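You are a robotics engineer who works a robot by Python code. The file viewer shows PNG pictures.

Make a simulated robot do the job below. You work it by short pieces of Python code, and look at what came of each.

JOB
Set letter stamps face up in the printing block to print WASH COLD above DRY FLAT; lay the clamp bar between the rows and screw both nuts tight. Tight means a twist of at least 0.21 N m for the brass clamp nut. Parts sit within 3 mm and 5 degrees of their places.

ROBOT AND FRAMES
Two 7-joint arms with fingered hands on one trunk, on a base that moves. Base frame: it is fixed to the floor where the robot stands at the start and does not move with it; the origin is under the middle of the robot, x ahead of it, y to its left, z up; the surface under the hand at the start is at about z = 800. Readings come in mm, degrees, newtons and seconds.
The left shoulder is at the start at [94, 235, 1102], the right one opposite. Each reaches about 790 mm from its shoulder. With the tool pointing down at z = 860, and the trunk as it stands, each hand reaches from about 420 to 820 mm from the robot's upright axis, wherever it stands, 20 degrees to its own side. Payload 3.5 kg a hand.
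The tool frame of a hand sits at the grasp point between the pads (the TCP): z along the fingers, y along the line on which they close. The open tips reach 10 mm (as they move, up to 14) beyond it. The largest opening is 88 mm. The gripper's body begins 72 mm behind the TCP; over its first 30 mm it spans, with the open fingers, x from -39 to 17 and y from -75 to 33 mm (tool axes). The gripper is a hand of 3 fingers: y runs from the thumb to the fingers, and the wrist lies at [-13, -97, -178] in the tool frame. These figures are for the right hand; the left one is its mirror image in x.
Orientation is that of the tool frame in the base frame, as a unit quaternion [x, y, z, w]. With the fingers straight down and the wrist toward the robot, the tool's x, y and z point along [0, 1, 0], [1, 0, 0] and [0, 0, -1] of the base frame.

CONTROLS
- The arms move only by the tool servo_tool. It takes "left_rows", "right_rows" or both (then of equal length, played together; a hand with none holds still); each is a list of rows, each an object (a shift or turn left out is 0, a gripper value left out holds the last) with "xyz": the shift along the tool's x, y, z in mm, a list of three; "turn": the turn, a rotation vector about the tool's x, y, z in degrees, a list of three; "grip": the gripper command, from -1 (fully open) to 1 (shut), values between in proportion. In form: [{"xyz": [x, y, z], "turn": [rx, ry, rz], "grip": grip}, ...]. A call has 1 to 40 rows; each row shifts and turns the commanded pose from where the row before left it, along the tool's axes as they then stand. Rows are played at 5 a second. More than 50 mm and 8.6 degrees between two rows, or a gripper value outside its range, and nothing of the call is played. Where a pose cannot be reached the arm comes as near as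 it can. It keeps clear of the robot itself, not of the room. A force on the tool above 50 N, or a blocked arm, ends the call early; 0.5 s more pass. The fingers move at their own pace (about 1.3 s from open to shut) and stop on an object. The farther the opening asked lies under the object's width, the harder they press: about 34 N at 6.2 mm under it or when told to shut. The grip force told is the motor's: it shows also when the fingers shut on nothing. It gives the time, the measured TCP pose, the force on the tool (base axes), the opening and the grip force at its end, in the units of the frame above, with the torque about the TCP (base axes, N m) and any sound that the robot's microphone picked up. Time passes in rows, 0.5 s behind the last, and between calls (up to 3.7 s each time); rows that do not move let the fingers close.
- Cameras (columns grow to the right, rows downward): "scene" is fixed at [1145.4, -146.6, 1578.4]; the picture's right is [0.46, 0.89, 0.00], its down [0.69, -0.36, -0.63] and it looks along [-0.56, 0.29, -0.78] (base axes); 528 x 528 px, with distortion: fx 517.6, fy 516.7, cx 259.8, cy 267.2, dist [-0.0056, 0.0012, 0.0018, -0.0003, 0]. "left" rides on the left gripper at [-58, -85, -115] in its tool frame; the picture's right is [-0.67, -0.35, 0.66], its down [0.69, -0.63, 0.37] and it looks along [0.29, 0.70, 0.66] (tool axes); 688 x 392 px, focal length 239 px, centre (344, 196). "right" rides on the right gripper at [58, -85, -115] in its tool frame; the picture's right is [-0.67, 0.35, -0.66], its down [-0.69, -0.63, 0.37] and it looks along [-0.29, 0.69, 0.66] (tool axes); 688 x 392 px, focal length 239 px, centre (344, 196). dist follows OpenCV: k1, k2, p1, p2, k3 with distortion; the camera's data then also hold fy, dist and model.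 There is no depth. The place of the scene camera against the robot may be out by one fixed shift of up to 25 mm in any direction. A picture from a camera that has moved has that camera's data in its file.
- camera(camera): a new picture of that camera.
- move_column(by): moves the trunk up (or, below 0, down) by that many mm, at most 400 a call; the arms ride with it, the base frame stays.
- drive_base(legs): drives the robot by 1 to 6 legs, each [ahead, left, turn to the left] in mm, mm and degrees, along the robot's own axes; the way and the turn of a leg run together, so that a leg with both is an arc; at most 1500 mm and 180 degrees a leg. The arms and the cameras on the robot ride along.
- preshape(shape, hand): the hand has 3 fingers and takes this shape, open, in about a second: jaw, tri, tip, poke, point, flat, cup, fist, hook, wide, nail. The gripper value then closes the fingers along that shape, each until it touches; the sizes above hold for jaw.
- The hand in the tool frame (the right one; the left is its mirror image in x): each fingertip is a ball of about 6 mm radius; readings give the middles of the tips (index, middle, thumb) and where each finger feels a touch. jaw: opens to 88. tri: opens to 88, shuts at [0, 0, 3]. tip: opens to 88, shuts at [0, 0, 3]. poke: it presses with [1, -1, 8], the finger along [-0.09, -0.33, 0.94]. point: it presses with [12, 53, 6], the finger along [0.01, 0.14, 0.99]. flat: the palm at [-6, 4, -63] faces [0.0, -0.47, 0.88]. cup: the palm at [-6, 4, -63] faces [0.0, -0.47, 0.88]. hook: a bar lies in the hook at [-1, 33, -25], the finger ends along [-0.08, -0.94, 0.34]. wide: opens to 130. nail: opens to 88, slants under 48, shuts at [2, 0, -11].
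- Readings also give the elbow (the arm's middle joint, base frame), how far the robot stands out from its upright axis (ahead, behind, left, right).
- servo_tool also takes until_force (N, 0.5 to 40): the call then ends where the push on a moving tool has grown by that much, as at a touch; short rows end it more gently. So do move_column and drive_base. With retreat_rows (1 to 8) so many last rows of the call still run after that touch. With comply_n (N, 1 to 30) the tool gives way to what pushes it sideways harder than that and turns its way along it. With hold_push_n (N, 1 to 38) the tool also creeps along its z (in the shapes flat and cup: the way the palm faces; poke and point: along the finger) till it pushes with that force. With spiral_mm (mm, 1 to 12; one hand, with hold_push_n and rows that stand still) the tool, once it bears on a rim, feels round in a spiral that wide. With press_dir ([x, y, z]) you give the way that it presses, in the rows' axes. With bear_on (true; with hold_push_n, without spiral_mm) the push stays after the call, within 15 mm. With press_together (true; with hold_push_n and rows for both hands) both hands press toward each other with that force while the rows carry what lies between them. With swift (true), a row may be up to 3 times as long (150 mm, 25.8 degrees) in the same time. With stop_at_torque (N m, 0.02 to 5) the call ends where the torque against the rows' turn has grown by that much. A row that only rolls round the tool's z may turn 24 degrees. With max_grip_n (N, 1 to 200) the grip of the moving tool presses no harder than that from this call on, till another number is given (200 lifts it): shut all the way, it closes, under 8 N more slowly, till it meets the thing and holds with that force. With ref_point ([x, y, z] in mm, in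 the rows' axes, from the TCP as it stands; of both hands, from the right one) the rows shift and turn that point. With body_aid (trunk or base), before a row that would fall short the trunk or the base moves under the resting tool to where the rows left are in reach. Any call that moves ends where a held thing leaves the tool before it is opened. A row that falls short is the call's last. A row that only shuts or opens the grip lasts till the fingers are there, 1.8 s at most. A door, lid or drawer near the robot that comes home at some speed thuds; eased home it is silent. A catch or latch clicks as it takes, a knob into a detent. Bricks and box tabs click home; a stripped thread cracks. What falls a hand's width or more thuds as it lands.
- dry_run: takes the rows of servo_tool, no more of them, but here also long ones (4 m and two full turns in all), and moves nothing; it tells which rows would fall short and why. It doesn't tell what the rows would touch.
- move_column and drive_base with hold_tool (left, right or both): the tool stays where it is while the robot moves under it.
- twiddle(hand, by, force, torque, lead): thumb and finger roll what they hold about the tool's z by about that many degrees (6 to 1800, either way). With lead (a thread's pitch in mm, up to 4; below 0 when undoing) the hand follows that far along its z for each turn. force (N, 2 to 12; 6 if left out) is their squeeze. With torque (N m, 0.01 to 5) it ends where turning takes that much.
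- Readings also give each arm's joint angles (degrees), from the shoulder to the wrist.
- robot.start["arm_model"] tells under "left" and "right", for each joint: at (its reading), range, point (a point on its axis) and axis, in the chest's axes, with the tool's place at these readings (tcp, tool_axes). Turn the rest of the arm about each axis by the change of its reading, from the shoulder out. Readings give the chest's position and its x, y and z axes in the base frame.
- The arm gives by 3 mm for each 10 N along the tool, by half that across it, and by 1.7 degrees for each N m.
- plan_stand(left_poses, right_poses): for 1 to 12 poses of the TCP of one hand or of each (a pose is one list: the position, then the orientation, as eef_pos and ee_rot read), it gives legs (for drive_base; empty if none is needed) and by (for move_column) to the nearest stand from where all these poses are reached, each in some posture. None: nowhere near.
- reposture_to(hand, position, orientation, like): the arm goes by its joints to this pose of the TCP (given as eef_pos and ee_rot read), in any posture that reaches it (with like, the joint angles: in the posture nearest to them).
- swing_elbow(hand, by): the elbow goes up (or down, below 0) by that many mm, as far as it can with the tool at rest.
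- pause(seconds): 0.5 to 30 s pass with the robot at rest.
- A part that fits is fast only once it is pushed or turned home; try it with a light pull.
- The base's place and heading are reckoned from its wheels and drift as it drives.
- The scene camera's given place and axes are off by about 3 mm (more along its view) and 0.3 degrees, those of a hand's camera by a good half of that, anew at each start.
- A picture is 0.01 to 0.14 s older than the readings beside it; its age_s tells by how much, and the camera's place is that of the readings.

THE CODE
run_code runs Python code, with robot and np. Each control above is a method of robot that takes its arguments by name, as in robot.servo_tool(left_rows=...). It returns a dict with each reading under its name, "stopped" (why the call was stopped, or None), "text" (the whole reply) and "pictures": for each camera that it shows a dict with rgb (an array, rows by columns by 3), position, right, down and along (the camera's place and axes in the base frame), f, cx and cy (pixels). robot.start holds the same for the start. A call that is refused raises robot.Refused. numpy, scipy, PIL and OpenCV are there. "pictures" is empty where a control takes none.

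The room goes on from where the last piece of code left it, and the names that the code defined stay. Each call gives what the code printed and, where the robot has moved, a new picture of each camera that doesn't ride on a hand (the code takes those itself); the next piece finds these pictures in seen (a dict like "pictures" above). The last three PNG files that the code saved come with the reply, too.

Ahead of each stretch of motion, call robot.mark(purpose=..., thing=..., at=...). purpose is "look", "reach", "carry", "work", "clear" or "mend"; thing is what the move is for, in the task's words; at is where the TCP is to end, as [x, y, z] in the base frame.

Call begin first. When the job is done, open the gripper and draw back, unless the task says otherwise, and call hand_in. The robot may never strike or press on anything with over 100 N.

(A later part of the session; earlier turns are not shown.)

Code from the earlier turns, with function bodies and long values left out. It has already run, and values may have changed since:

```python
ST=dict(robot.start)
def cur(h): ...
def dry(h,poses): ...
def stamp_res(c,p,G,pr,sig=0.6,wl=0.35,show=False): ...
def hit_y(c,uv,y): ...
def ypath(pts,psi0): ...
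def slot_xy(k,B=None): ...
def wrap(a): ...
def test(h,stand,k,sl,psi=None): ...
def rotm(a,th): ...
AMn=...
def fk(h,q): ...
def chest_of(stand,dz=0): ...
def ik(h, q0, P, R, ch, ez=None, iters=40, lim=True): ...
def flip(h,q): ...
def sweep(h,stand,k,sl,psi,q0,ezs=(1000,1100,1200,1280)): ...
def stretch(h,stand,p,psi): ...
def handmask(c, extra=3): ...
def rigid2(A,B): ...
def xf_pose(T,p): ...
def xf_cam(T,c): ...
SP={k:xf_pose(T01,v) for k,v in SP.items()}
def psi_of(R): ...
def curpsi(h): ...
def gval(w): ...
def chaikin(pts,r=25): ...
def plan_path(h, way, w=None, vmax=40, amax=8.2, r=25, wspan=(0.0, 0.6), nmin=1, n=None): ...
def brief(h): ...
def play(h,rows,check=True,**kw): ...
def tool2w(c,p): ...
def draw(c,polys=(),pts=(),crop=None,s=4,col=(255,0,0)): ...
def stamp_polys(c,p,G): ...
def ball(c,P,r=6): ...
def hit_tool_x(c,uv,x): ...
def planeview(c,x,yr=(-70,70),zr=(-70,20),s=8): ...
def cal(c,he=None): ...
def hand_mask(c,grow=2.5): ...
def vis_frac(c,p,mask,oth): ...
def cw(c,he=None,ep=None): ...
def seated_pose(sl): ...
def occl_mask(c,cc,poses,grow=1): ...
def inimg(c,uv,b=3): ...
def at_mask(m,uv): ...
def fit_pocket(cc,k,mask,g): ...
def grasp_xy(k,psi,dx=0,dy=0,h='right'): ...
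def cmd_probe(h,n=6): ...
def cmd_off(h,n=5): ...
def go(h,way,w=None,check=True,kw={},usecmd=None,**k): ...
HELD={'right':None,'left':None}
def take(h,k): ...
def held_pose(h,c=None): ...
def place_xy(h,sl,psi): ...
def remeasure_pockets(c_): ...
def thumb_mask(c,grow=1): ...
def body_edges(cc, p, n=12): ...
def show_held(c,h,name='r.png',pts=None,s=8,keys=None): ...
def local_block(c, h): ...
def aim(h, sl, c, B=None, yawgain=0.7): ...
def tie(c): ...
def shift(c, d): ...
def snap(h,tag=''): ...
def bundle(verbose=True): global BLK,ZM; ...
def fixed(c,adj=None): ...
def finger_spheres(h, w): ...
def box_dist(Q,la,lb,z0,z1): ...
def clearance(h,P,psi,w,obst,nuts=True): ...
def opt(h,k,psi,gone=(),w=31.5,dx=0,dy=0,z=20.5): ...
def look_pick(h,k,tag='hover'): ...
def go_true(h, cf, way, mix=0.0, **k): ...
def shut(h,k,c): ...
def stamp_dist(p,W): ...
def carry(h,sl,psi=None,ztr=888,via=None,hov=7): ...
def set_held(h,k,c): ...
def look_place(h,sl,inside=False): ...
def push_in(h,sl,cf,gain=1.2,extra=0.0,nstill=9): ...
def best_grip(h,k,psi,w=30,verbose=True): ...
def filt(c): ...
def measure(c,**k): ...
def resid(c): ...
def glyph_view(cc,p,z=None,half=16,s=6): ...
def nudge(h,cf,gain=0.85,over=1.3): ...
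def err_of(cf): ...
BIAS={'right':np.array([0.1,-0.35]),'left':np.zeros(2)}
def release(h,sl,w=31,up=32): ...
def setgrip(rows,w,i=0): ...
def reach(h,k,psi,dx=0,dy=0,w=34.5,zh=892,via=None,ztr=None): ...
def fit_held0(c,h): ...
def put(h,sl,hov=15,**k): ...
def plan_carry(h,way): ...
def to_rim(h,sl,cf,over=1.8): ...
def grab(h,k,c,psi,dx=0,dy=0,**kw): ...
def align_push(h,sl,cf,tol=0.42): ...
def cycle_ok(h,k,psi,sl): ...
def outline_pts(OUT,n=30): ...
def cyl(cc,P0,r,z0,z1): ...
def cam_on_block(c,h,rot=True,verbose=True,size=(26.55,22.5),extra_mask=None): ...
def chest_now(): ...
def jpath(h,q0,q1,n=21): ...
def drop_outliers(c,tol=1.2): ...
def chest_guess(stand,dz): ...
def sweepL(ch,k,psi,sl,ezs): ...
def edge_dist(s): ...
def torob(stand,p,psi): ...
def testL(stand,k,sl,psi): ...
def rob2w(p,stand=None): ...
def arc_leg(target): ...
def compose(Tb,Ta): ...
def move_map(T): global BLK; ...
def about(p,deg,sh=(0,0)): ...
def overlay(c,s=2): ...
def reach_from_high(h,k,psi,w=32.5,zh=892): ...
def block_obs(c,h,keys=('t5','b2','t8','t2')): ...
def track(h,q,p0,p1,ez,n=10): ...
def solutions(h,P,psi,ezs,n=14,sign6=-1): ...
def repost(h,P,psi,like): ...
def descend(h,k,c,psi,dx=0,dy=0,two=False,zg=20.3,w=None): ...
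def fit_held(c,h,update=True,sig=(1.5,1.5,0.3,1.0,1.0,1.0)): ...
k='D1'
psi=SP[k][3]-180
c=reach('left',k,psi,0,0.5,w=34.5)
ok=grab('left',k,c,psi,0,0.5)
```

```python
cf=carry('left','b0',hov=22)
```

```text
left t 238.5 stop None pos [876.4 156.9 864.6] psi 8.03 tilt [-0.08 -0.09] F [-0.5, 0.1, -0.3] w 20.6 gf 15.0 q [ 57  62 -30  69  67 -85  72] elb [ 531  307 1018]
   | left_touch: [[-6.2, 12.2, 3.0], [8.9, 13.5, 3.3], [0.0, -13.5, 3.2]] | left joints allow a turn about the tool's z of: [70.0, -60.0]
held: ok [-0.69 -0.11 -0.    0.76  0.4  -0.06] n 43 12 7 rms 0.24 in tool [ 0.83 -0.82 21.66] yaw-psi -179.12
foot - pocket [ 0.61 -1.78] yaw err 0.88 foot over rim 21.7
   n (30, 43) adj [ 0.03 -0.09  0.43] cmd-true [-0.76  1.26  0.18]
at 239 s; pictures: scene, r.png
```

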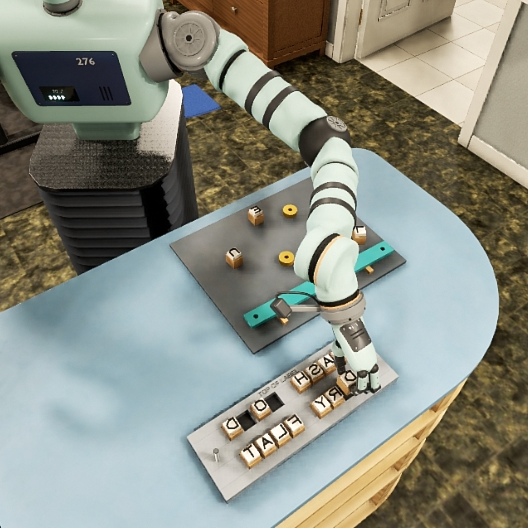

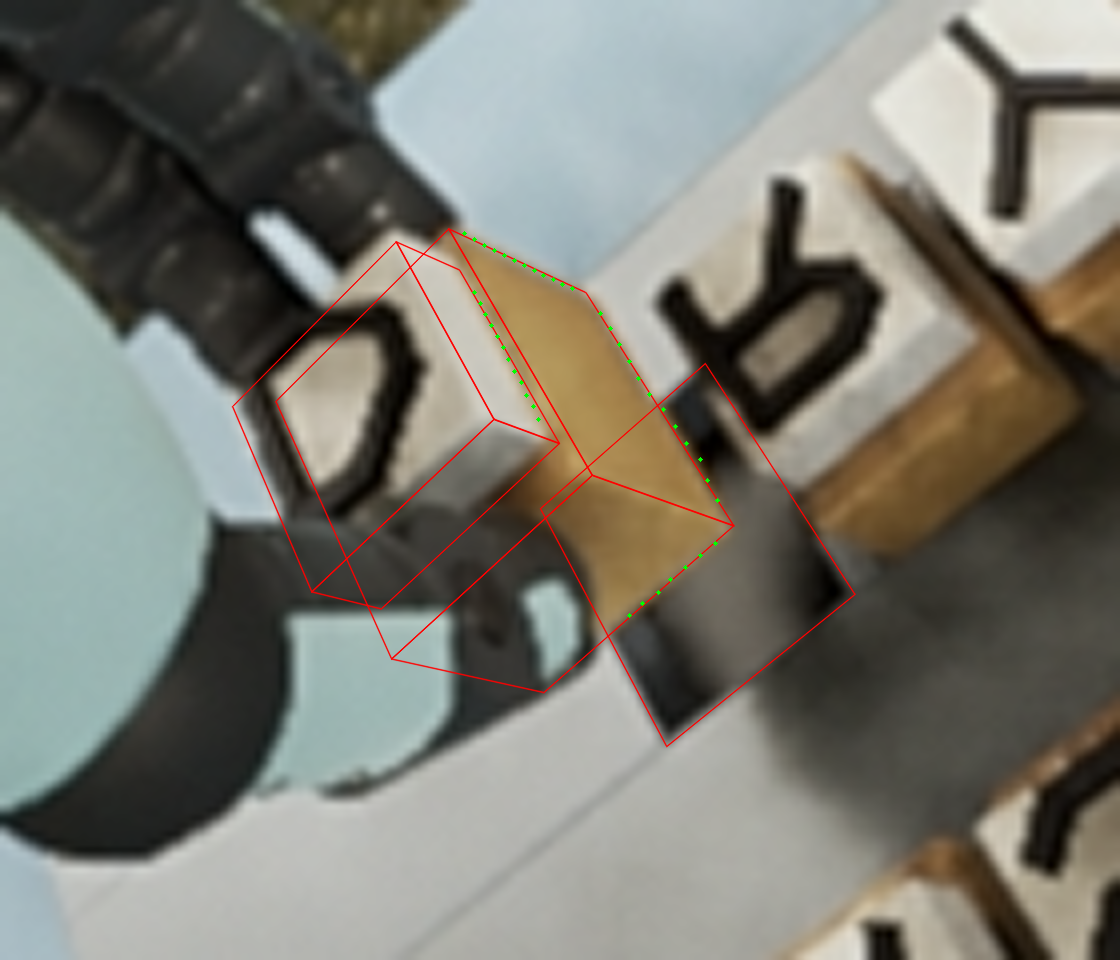

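```python
cf=to_rim('left','b0',cf)
```

```text
left t 239.4 stop None pos [875.3 157.2 845.3] psi 7.54 tilt [-0.08 -0.09] F [-0.1, 0.3, 0.3] w 20.5 gf 15.5 q [ 55  61 -30  68  66 -82  71] elb [ 529  306 1011]
   | left_touch: [[-6.3, 12.1, 3.9], [8.4, 12.6, 3.0], [0.0, -12.8, 3.1]] | left joints allow a turn about the tool's z of: [70.0, -60.0]
held: HIDDEN [-0.87  0.27  0.   -0.83  0.   -0.1 ] n 24 0 7 rms 0.21 in tool [ 0.84 -0.13 21.66] yaw-psi 179.29
foot - pocket [ 0.06 -0.9 ] yaw err 0.29 foot over rim 2.0
   n (22, 25) adj [ 0.4  -0.06  0.11] cmd-true [-0.4   1.33 -0.12]
at 239 s; pictures: scene, r.png
```

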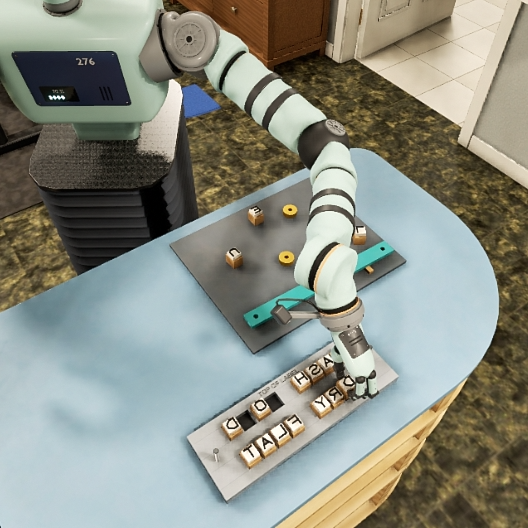

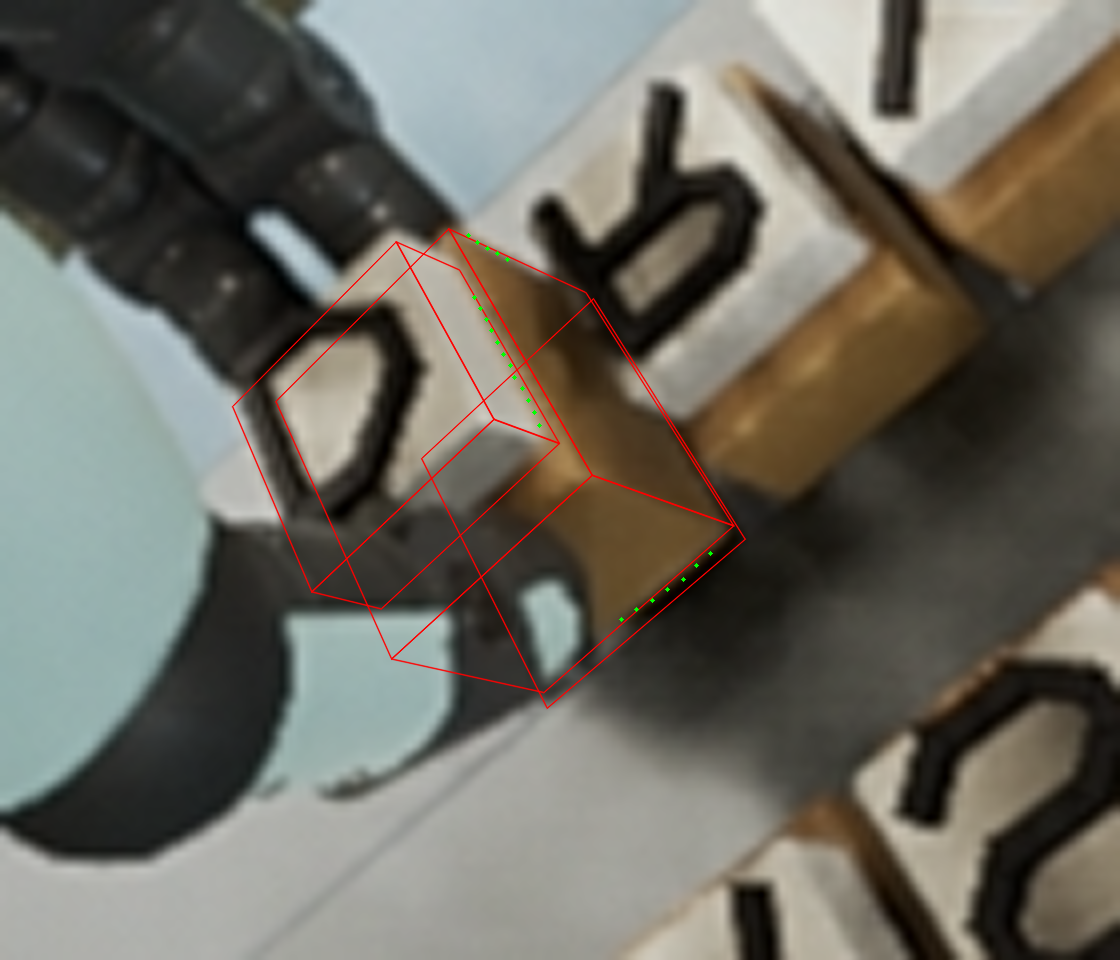

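```python
cf=align_push('left','b0',cf)
```

```text
left t 239.9 stop None pos [876.  159.  845.5] psi 7.54 tilt [-0.08 -0.09] F [-0.5, 0.4, -0.6] w 20.5 gf 14.7 q [ 55  61 -30  68  66 -82  71] elb [ 527  308 1011]
   | left_touch: [[-5.7, 12.8, 2.7], [9.5, 12.7, 2.7], [0.6, -13.4, 3.3]] | left joints allow a turn about the tool's z of: [70.0, -60.0]
held: HIDDEN [-1.06 -0.08 -0.    0.34  0.48  0.01] n 30 3 7 rms 0.28 in tool [ 0.84 -0.13 21.66] yaw-psi -179.54
foot - pocket [0.1  0.88] yaw err 0.27 foot over rim 2.1
   n (22, 25) adj [0.35 1.02 0.45] cmd-true [-0.49  0.38 -0.25]
left t 240.4 stop None pos [876.3 157.  845.1] psi 7.54 tilt [-0.08 -0.09] F [0.5, -1.0, -0.1] w 20.5 gf 15.0 q [ 55  61 -30  69  66 -82  71] elb [ 528  307 1009]
   | left_touch: [[-6.3, 13.1, 3.0], [9.0, 13.0, 2.4], [-0.5, -12.8, 2.3]] | left joints allow a turn about the tool's z of: [70.0, -60.0]
held: HIDDEN [-0.85  0.28  0.   -0.66 -0.01 -0.08] n 24 0 7 rms 0.18 in tool [ 0.84 -0.13 21.66] yaw-psi 179.46
foot - pocket [-0.  -1.2] yaw err 0.25 foot over rim 2.0
   n (16, 28) adj [-0.06  0.26 -0.62] cmd-true [-0.51  1.79 -0.18]
left t 241.0 stop None pos [876.  160.1 845.1] psi 7.54 tilt [-0.08 -0.09] F [-1.1, -0.7, -0.2] w 19.9 gf 14.7 q [ 55  61 -30  69  66 -82  71] elb [ 528  309 1012]
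   | left_touch: [[-6.5, 13.3, 3.0], [9.6, 13.3, 3.1], [-0.4, -12.7, 2.7]] | left joints allow a turn about the tool's z of: [70.0, -60.0]
held: HIDDEN [-0.9  -0.01 -0.    0.02  0.19  0.02] n 27 1 7 rms 0.25 in tool [ 0.84 -0.13 21.66] yaw-psi -179.86
foot - pocket [-0.49  0.54] yaw err 0.29 foot over rim 1.8
   n (21, 28) adj [-0.22 -0.37  0.38] cmd-true [-0.18  1.1  -0.03]
left t 241.5 stop None pos [878.4 157.  844. ] psi 7.54 tilt [-0.08 -0.09] F [-0.3, 0.1, 0.6] w 19.9 gf 14.7 q [ 55  61 -30  68  66 -82  71] elb [ 529  307 1010]
   | left_touch: [[-5.8, 12.9, 3.2], [8.6, 13.1, 3.4], [0.4, -13.7, 3.1]] | left joints allow a turn about the tool's z of: [70.0, -60.0]
held: HIDDEN [-0.98  0.14  0.   -0.45 -0.05 -0.07] n 25 0 7 rms 0.15 in tool [ 0.84 -0.13 21.66] yaw-psi 179.67
foot - pocket [ 0.37 -0.35] yaw err 0.26 foot over rim 1.9
   n (21, 25) adj [0.83 0.57 0.35] cmd-true [-0.65  1.49 -0.13]
left t 244.1 stop None pos [877.  157.6 834.5] psi 7.70 tilt [ 0.09 -0.08] F [-1.0, 0.8, 3.7] w 19.8 gf 16.0 q [ 55  60 -30  68  64 -80  71] elb [ 528  303 1006]
   | left_mean force: [-0.42, 0.82, 0.78] | left_touch: [[-5.6, 12.5, 2.6], [8.5, 12.8, 3.3], [-1.6, -13.8, 2.7]] | right_mean force: [0.08, -0.06, 0.09] | left joints allow a turn about the tool's z of: [70.0, -60.0]
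foot - pocket [ 0.17 -0.49] yaw err 0.32 foot over rim -9.1
   n (21, 17) adj [ 1.34 -0.15  1.32] cmd-true [-0.38  1.54 -1.42]
SEATED
at 244 s; pictures: scene, r.png
```

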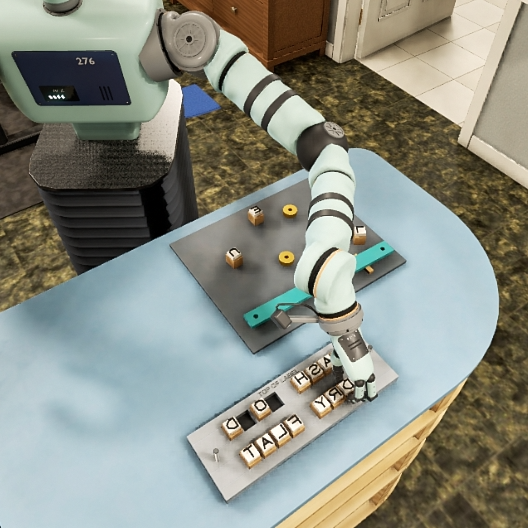

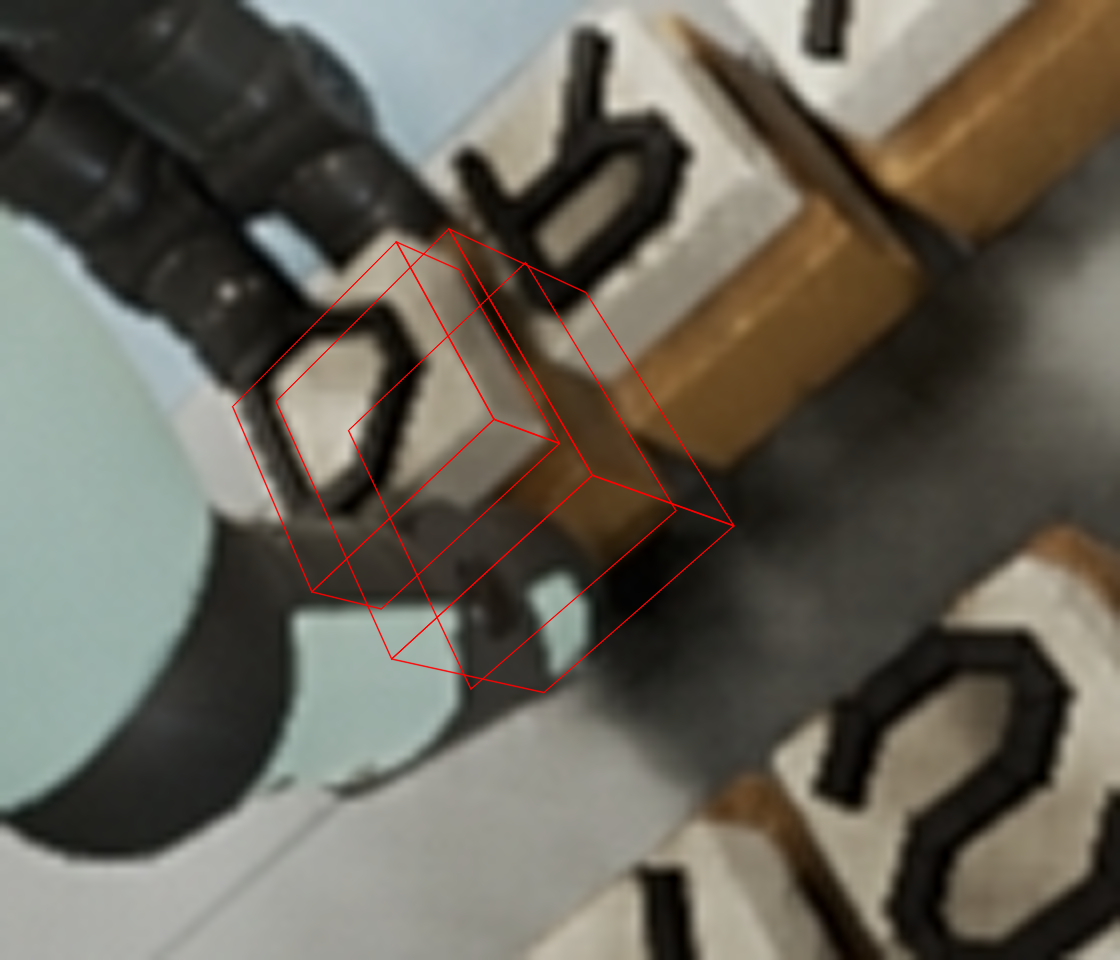

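```python
c=release('left','b0',w=32)
k='C'; psi=SP[k][3]-180
print(cycle_ok('left',k,psi,'t5'), best_grip('left',k,psi,w=34.5))
```

```text
left t 246.2 stop None pos [874.5 157.7 866.1] psi 7.54 tilt [-0.08 -0.09] F [-1.2, 0.9, 0.4] w 31.0 gf 0.1 q [ 56  62 -29  70  68 -85  71] elb [ 532  311 1017]
   | left joints allow a turn about the tool's z of: [70.0, -60.0]
C every row is in reach
C grip (0, 0, 5)
True (0, 0, 5)
at 246 s; pictures: scene, l.png
```

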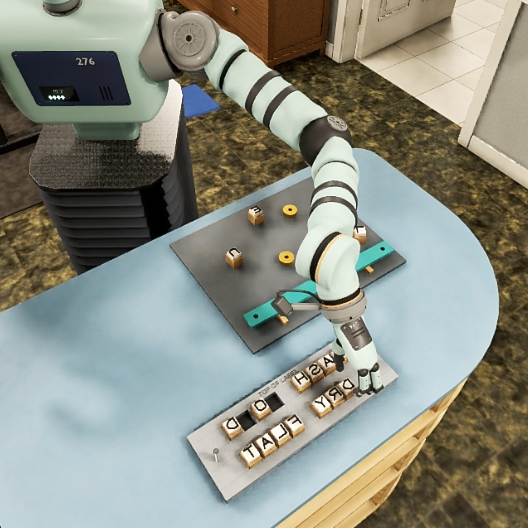

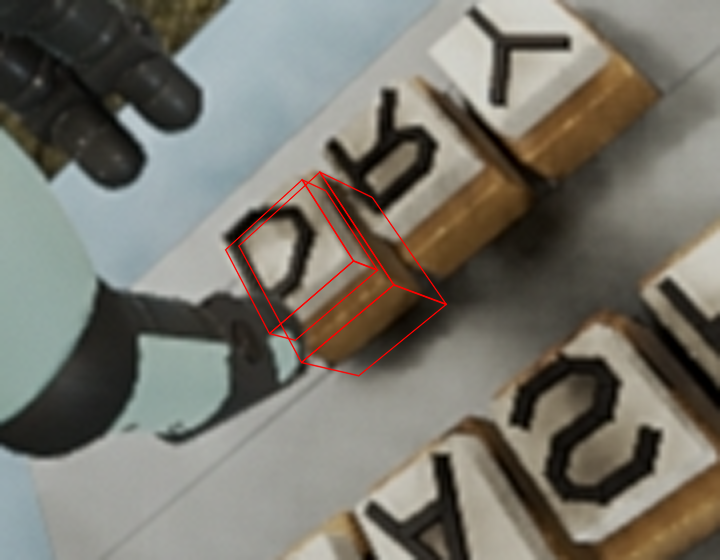

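```python
c=reach('left',k,psi,0,0,w=34.5)
```

```text
left t 251.5 stop None pos [523.2 327.3 891.9] psi -140.21 tilt [-0.06  0.15] F [0.6, -0.3, 0.0] w 32.9 gf 0.1 q [ 124  129 -131  107  163 -111  -83] elb [ 345  475 1148]
   | left joints allow a turn about the tool's z of: [140.0, -100.0]
HE r [-0.4   0.32 -1.04  0.1   0.03 -0.08] l [-1.33  1.52  1.04  0.04  0.02  0.1 ] ZM 811.20 BLK [861.97  76.63 821.52   8.08] DIM [24.99 25.99]
   left C hover 2 rms 0.42 adj [-1.16  1.5  -0.1   0.04 -0.01  0.03] read-true [-1.03 -0.1  -0.07] cmd-true [-1.05  0.52  0.4 ]
['C', 'P'] C [523.49 326.55 811.2   40.08] in tool [ 0.47  1.3  80.69]
at 252 s; pictures: scene, r.png
```

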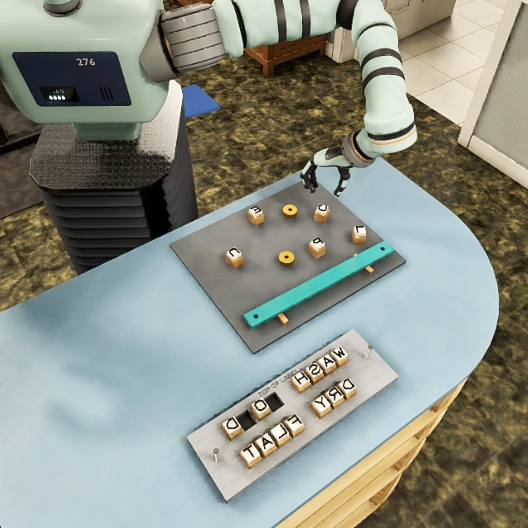

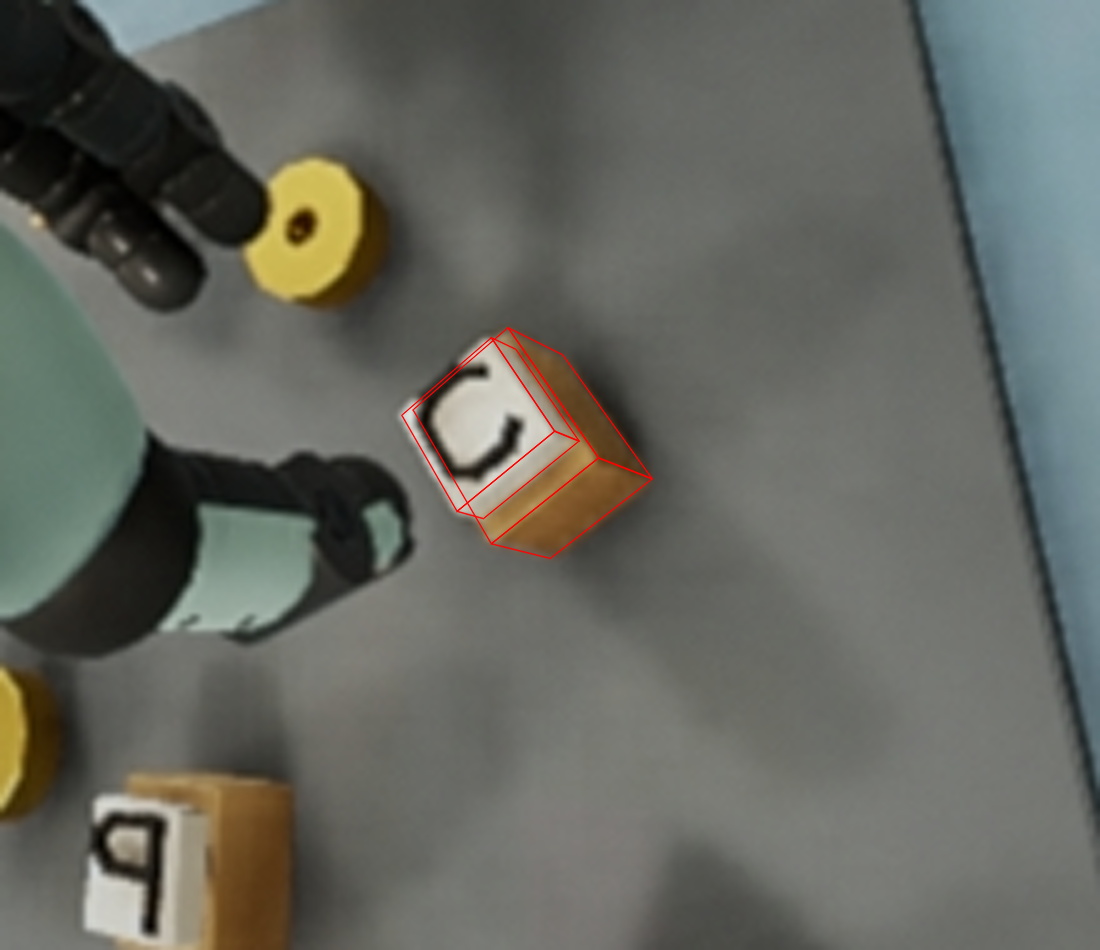

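```python
print(cycle_ok('left',k,psi,'t5'))
print(AMn['left']['rng'])
```

```text
C every row is in reach
True
[[ -66.  170.]
 [ -23.  147.]
 [-147.  147.]
 [   2.  144.]
 [-164.  164.]
 [-164.  164.]
 [-172.  172.]]
at 252 s; pictures: scene
```

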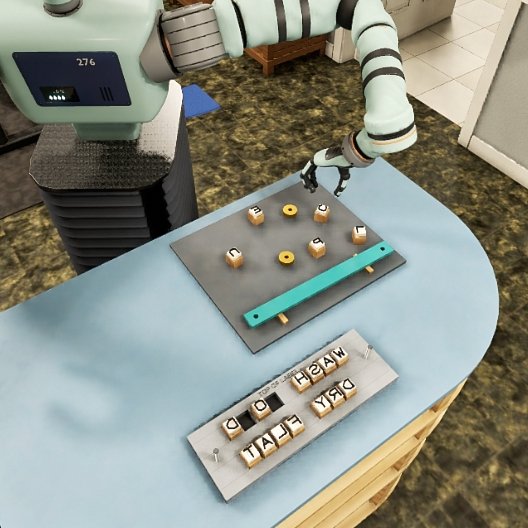

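```python
ok=grab('left',k,c,psi,0,0); print(ok)
```

```text
left t 253.0 stop None pos [522.5 327.9 831.2] psi -139.65 tilt [ 0.16 -0.2 ] F [-0.4, -0.7, 0.2] w 32.9 gf 0.1 q [ 108  120 -132  106  159  -89 -103] elb [ 374  458 1169]
   | left joints allow a turn about the tool's z of: [140.0, -130.0]
HE r [-0.4   0.32 -1.05  0.1   0.03 -0.08] l [-1.36  1.45  1.06  0.04  0.02  0.1 ] ZM 811.22 BLK [861.89  76.62 821.53   8.08] DIM [24.99 25.99]
   left C open 1 rms 0.14 adj [ 0.21  0.59 -0.23  0.01 -0.01  0.01] read-true [-0.25  0.39 -0.26] cmd-true [-0.14  0.03  0.16]
['P'] C [523.43 326.57 811.22  40.08] in tool [ 1.09  0.14 20.23]
left t 254.2 stop None pos [522.6 327.8 831.3] psi -139.65 tilt [ 0.21 -0.1 ] F [0.6, 0.1, 0.7] w 22.6 gf 14.6 q [ 108  120 -132  106  159  -89 -103] elb [ 373  459 1172]
   | left_mean force: [-0.23, 0.1, 0.27] | left_touch: [[-5.4, 14.0, 3.1], [9.7, 13.3, 3.0], [-0.5, -13.1, 2.1]] | right_mean force: [0.25, -0.18, 0.12] | left joints allow a turn about the tool's z of: [140.0, -130.0]
in tool at grasp [ 1.09  0.14 21.18]
True
at 254 s; pictures: scene, r.png
```

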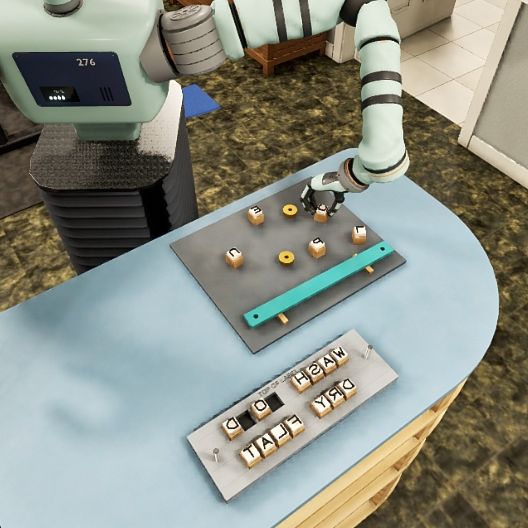

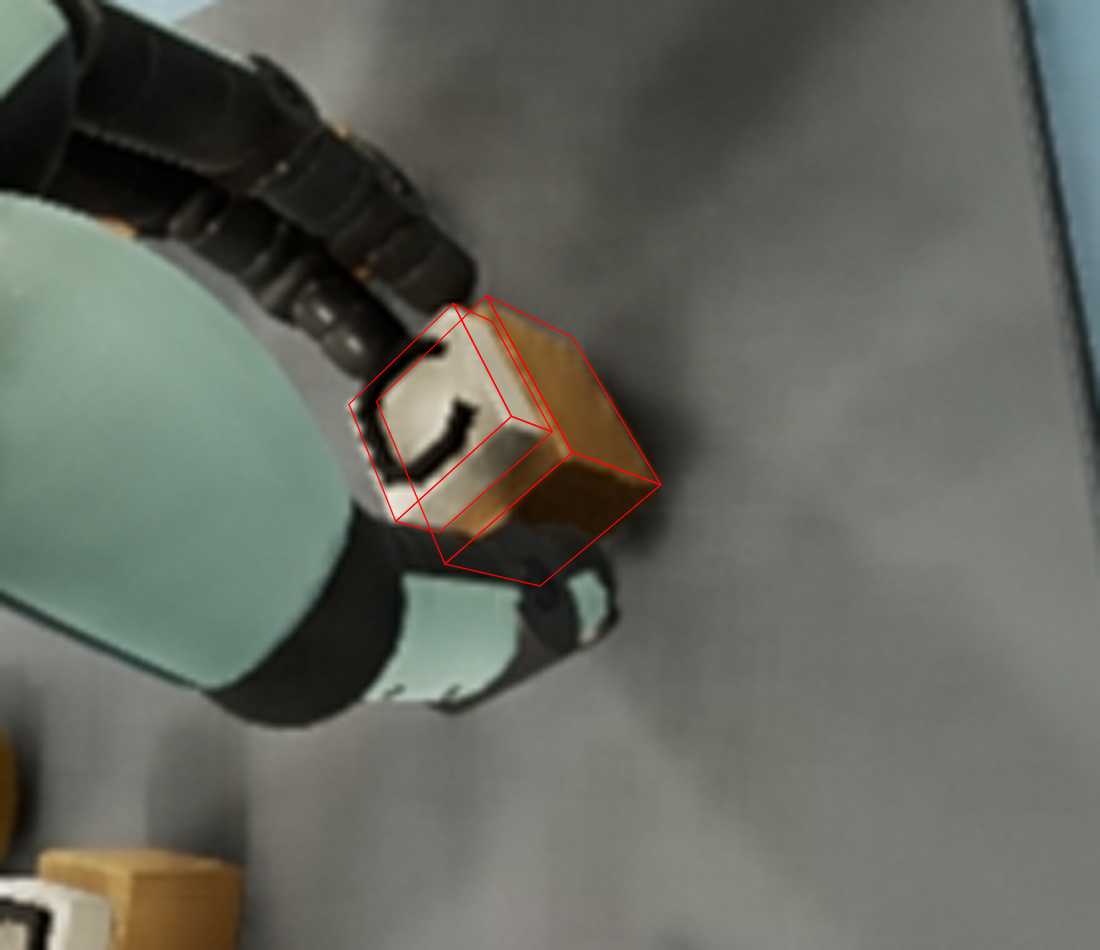

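```python
cf=carry('left','t5',hov=22)
```

```text
left t 259.1 stop None pos [838.9  45.6 862. ] psi 7.87 tilt [-0.32 -0.02] F [0.6, -0.8, 0.2] w 20.6 gf 15.0 q [ 111   61 -124   76   90  -52  100] elb [ 556  222 1184]
   | left_touch: [[-5.0, 13.6, 3.1], [9.8, 12.7, 3.2], [-1.0, -13.2, 2.3]] | left joints allow a turn about the tool's z of: [30.0, -70.0]
held: ok [-0.47  0.1   0.    2.21  0.81  0.13] n 26 12 7 rms 0.32 in tool [ 1.25 -0.3  21.18] yaw-psi -178.12
foot - pocket [-1.81 -1.26] yaw err 1.66 foot over rim 19.2
   n (25, 60) adj [0.31 0.92 0.51] cmd-true [0.4  0.82 1.92]
at 259 s; pictures: scene, r.png
```

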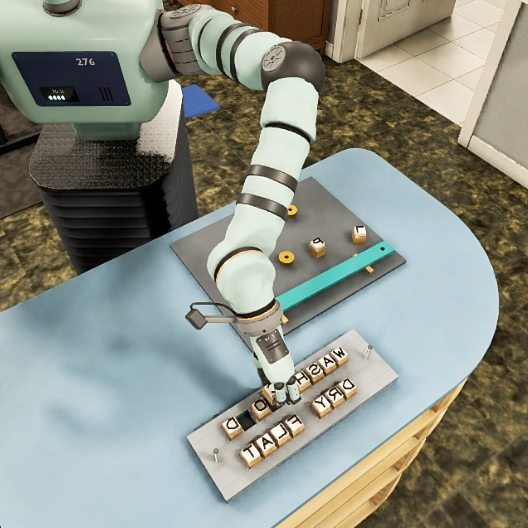

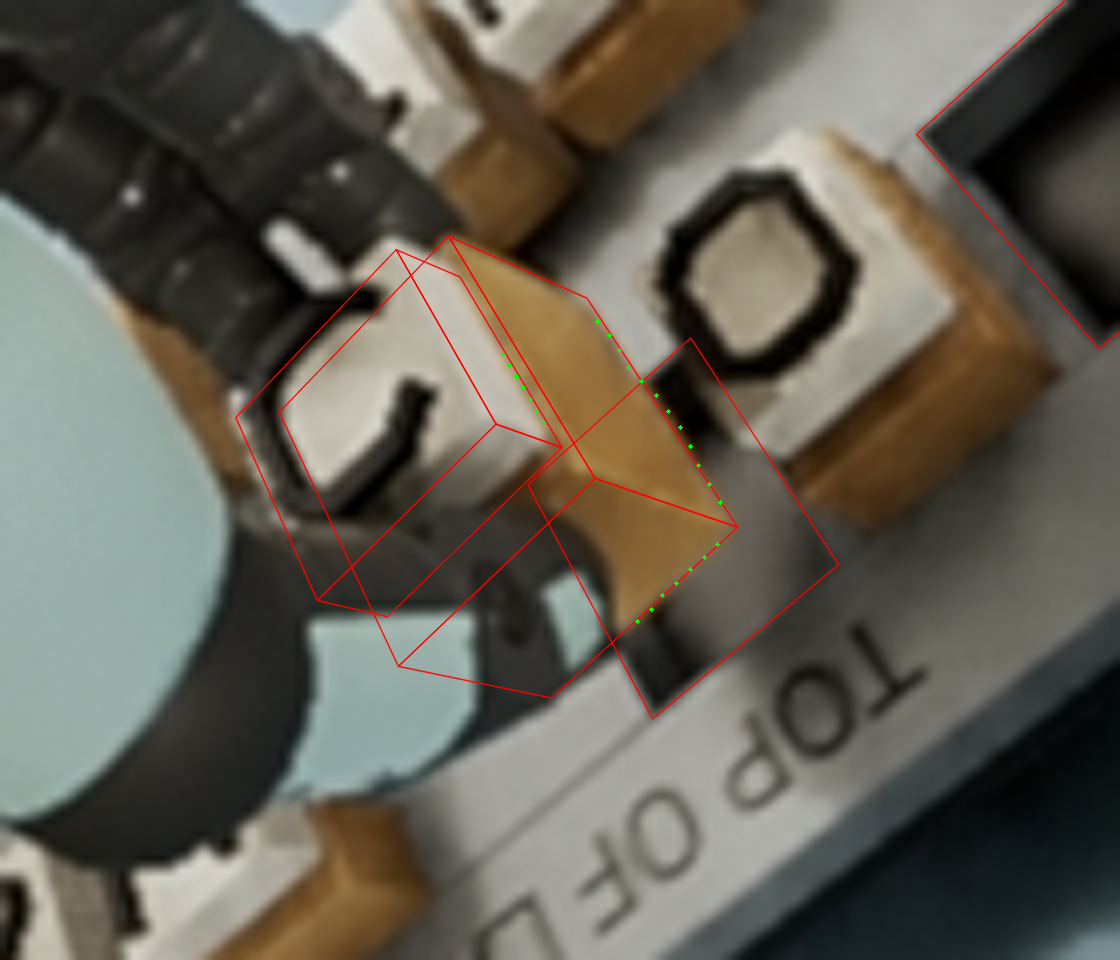

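```python
print(BIAS)
cf=to_rim('left','t5',cf)
```

```text
{'right': array([ 0.1 , -0.35]), 'left': array([0., 0.])}
left t 260.2 stop None pos [841.7  45.9 846.4] psi 6.73 tilt [0.47 0.35] F [0.4, -1.0, 0.1] w 20.6 gf 15.1 q [ 109   60 -124   76   87  -50  101] elb [ 559  216 1178]
   | left_touch: [[-4.2, 12.2, 2.5], [9.8, 12.7, 3.4], [-1.1, -12.9, 1.6]] | left joints allow a turn about the tool's z of: [30.0, -60.0]
held: HIDDEN [-0.74  0.87 -0.    0.15 -0.17  0.06] n 20 0 6 rms 0.17 in tool [ 1.09  0.14 21.18] yaw-psi 179.82
foot - pocket [ 0.21 -0.73] yaw err 0.65 foot over rim 3.1
   n (22, 55) adj [-0.38 -0.25 -0.46] cmd-true [0.29 1.04 0.59]
at 260 s; pictures: scene, r.png
```

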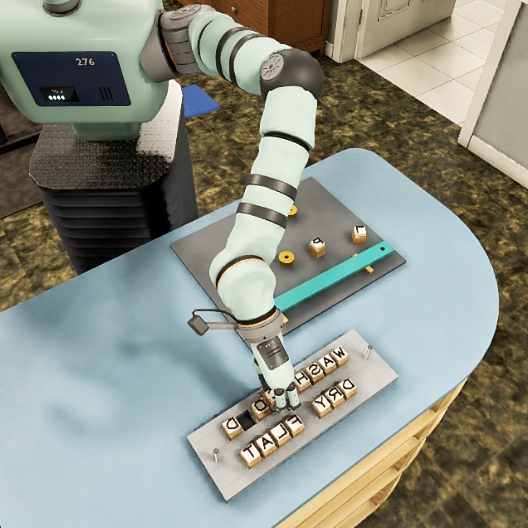

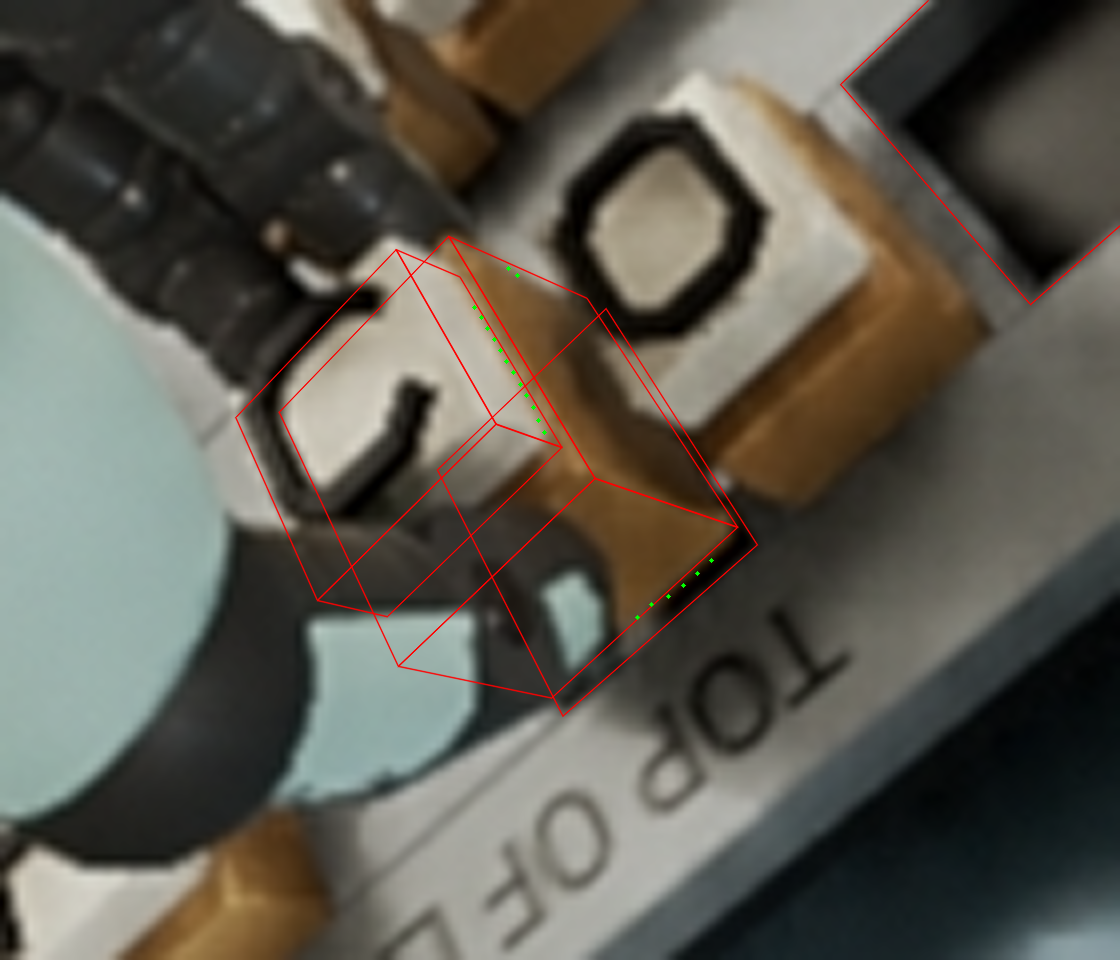

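```python
def align_push(h,sl,cf,tol=0.45,gain=0.55):
    for i in range(3):
        if err_of(cf)<=tol and cf['over']<3: break
        nudge(h,cf,gain=gain); cf=look_place(h,sl)
    if err_of(cf)>0.7: print('not aligned'); return cf
    play(h,[{}]*12,check=False,hold_push_n=3.5); cf=look_place(h,sl)
    if -8.6<cf['over']<-2:
        play(h,[{}]*4,check=False,hold_push_n=4); cf=look_place(h,sl)
    print('SEATED' if cf['over']<-8.6 else 'NOT IN'); return cf
cf=align_push('left','t5',cf)
```

```text
left t 261.3 stop None pos [843.3  46.8 843.5] psi 6.73 tilt [0.47 0.35] F [-0.3, -0.4, -0.5] w 20.6 gf 14.6 q [ 109   60 -124   76   87  -50  101] elb [ 558  217 1172]
   | left_touch: [[-4.6, 12.5, 3.4], [10.6, 13.2, 3.6], [-0.9, -12.8, 2.3]] | left joints allow a turn about the tool's z of: [30.0, -60.0]
held: HIDDEN [-0.85  0.64 -0.    0.62  0.2   0.1 ] n 22 1 6 rms 0.17 in tool [ 1.09  0.14 21.18] yaw-psi -179.70
foot - pocket [1.11 0.48] yaw err 0.64 foot over rim 0.9
   n (22, 61) adj [-0.64 -0.23  1.21] cmd-true [-0.74  0.16  0.94]
left t 261.8 stop None pos [842.2  47.8 843.4] psi 6.73 tilt [0.47 0.35] F [0.1, 0.1, 0.2] w 20.6 gf 15.0 q [ 109   60 -124   76   87  -50  101] elb [ 558  217 1172]
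   | left_touch: [[-4.9, 12.3, 3.2], [10.6, 13.9, 3.1], [-0.4, -13.0, 1.7]] | left joints allow a turn about the tool's z of: [30.0, -60.0]
held: HIDDEN [-0.73  0.72 -0.    1.1   0.14  0.09] n 23 1 6 rms 0.22 in tool [ 1.09  0.14 21.18] yaw-psi -179.23
foot - pocket [0.36 0.31] yaw err 0.63 foot over rim 0.9
   n (22, 59) adj [0.5  0.18 0.61] cmd-true [-0.6   0.03  0.93]
left t 264.3 stop None pos [841.   46.7 833.2] psi 6.73 tilt [0.47 0.35] F [-1.0, 0.1, 3.3] w 20.5 gf 14.7 q [ 107   59 -124   75   86  -49  102] elb [ 564  216 1167]
   | left_mean force: [0.0, 0.14, 0.74] | left_touch: [[-4.9, 13.2, 3.3], [9.5, 12.3, 3.3], [-0.5, -13.1, 2.8]] | right_mean force: [0.07, -0.13, 0.01] | left joints allow a turn about the tool's z of: [30.0, -60.0]
foot - pocket [0.56 0.05] yaw err 0.62 foot over rim -9.3
   n (22, 57) adj [ 0.61 -0.41 -0.62] cmd-true [-0.38  0.52 -2.44]
SEATED
at 264 s; pictures: scene, r.png
```

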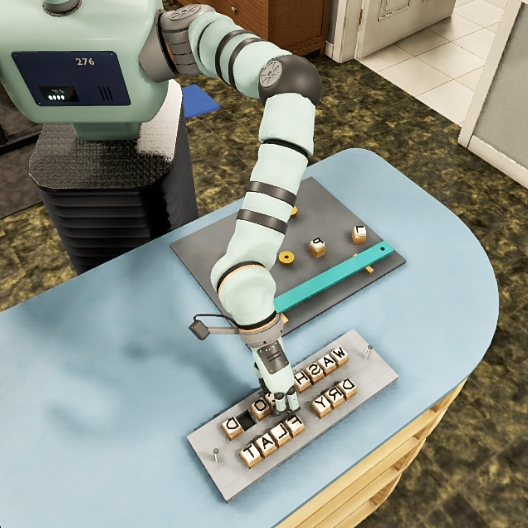

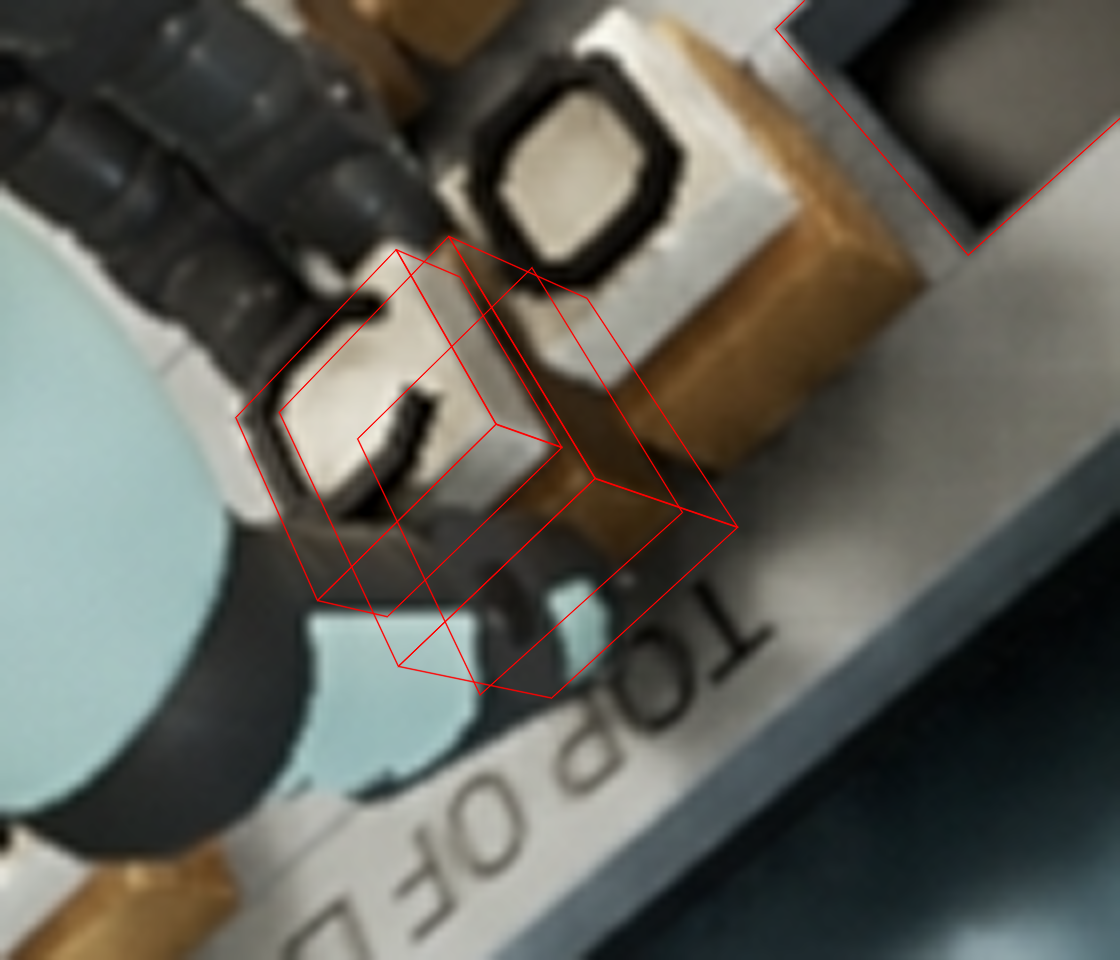

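```python
c=release('left','t5',w=31)
k='L1'; psi=SP[k][3]-180
print(cycle_ok('left',k,psi,'t7'), best_grip('left',k,psi,w=34.5))
```

```text
left t 266.3 stop None pos [840.2  46.2 863.7] psi 6.73 tilt [0.47 0.35] F [-0.8, -0.5, 0.0] w 30.5 gf 0.1 q [ 110   61 -123   77   89  -53  100] elb [ 557  220 1184]
   | left joints allow a turn about the tool's z of: [30.0, -70.0]
L1 left hand would fall short: row 3, 4, 5, 6, 7 (row 3: joint 5 at its end (1 is at the shoulder); short by 10.0 mm and 6.0 degrees; another posture of the arm reaches the last pose; with body_aid the robot looks for a place from which the rows are in reach)
L1 grip (0, 0, 5)
False (0, 0, 5)
at 266 s; pictures: scene, l.png
```

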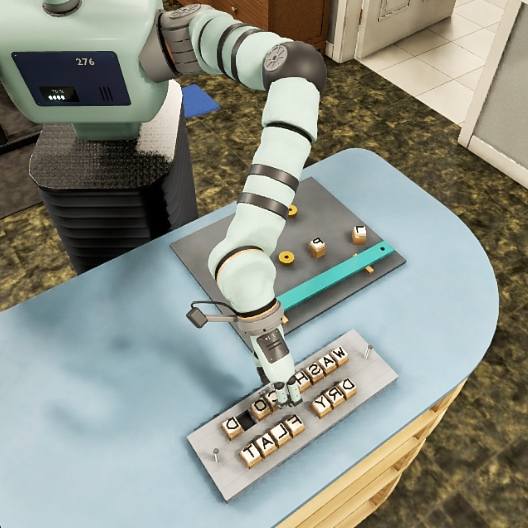

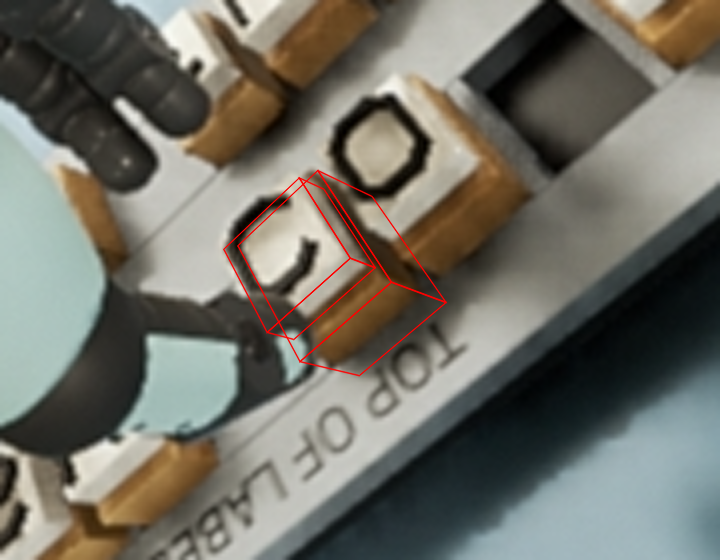

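```python
h='left'; a=SP[k][:2]; b=slot_xy('t7'); P,R=cur(h); p0=curpsi(h)
res=[]
import itertools,time
t0=time.time()
def test(pts):
    t=dry(h,ypath(pts,p0))['text'].split('\n')[0]; return t
for via in [(760,200),(720,280),(700,340),(680,380),(740,320),(660,300),(700,420),(620,250),(780,120),(640,420)]:
    for z in (900,960):
        for ps in (-100,-140,-175,-203):
            pts=[((*P[:2],900),p0),((*via,z),ps),((*a,900),psi),((*a,831),psi)]
            t=test(pts); ok=t.startswith('every'); res.append((ok,via,z,ps,t))
            if ok: print(via,z,ps)
print(time.time()-t0, sum(r[0] for r in res))
for r in res[::7]: print(r[1:4],r[4][:150])
```

```text
82.84864139556885 0
((760, 200), 900, -100) left hand would fall short: row 4, 5, 6 (row 4: joint 5 at its end (1 is at the shoulder); short by 51.0 mm and 24.0 degrees; another posture of the a
((760, 200), 960, -203) left hand would fall short: row 3, 4, 5, 6 (row 3: joint 5 at its end (1 is at the shoulder); short by 6.0 mm and 8.0 degrees; another posture of the 
((720, 280), 960, -175) left hand would fall short: row 4, 5, 6 (row 4: joint 5 at its end (1 is at the shoulder); short by 78.0 mm and 52.0 degrees; another posture of the a
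((700, 340), 960, -140) left hand would fall short: row 3, 4, 5 (row 3: joint 5 at its end (1 is at the shoulder); short by 64.0 mm and 28.0 degrees; another posture of the a
((680, 380), 960, -100) left hand would fall short: row 3, 4, 5, 6 (row 3: joint 5 at its end (1 is at the shoulder); short by 8.0 mm and 2.0 degrees; another posture of the 
((740, 320), 900, -203) left hand would fall short: row 4, 5, 6 (row 4: joint 5, 6 at its end (1 is at the shoulder); short by 90.0 mm and 66.0 degrees; another posture of th
((660, 300), 900, -175) left hand would fall short: row 4, 5, 6 (row 4: joint 5 at its end (1 is at the shoulder); short by 78.0 mm and 46.0 degrees; another posture of the a
((700, 420), 900, -140) left hand would fall short: row 3, 4, 5 (row 3: joint 5 at its end (1 is at the shoulder); short by 68.0 mm and 25.0 degrees; another posture of the a
((620, 250), 900, -100) left hand would fall short: row 4, 5, 6 (row 4: joint 5 at its end (1 is at the shoulder); short by 26.0 mm and 25.0 degrees; another posture of the a
((620, 250), 960, -203) left hand would fall short: row 3, 4, 5, 6 (row 3: joint 5 at its end (1 is at the shoulder); short by 8.0 mm and 6.0 degrees; another posture of the 
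((780, 120), 960, -175) left hand would fall short: row 4, 5, 6 (row 4: the arm is stretched; short by 33.0 mm and 55.0 degrees; another posture of the arm reaches the last p
((640, 420), 960, -140) left hand would fall short: row 3, 4, 5 (row 3: joint 5 at its end (1 is at the shoulder); short by 102.0 mm and 35.0 degrees; another posture of the
at 266 s; pictures: scene
```

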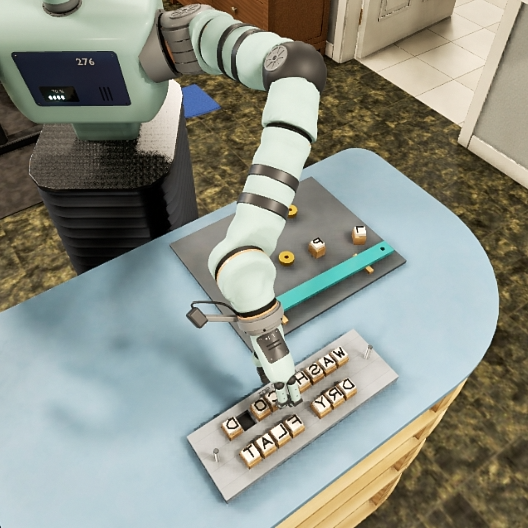

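```python
h='left'; ch=chest_now(); q_now=np.array(ST['left_joint_angles'] if 'left_joint_angles' in ST else [0]*7)
print([kk for kk in ST if kk.startswith('left')])
```

```text
['left_eef_pos', 'left_ee_rot', 'left_wrist_force', 'left_torque', 'left_width', 'left_gripper_force', 'left_shape', 'left_fingertips', 'left_joint angles', 'left_elbow', 'left_mean force', "left joints allow a turn about the tool's z of", 'left_touch']
at 266 s; pictures: none, as the robot has not moved
```

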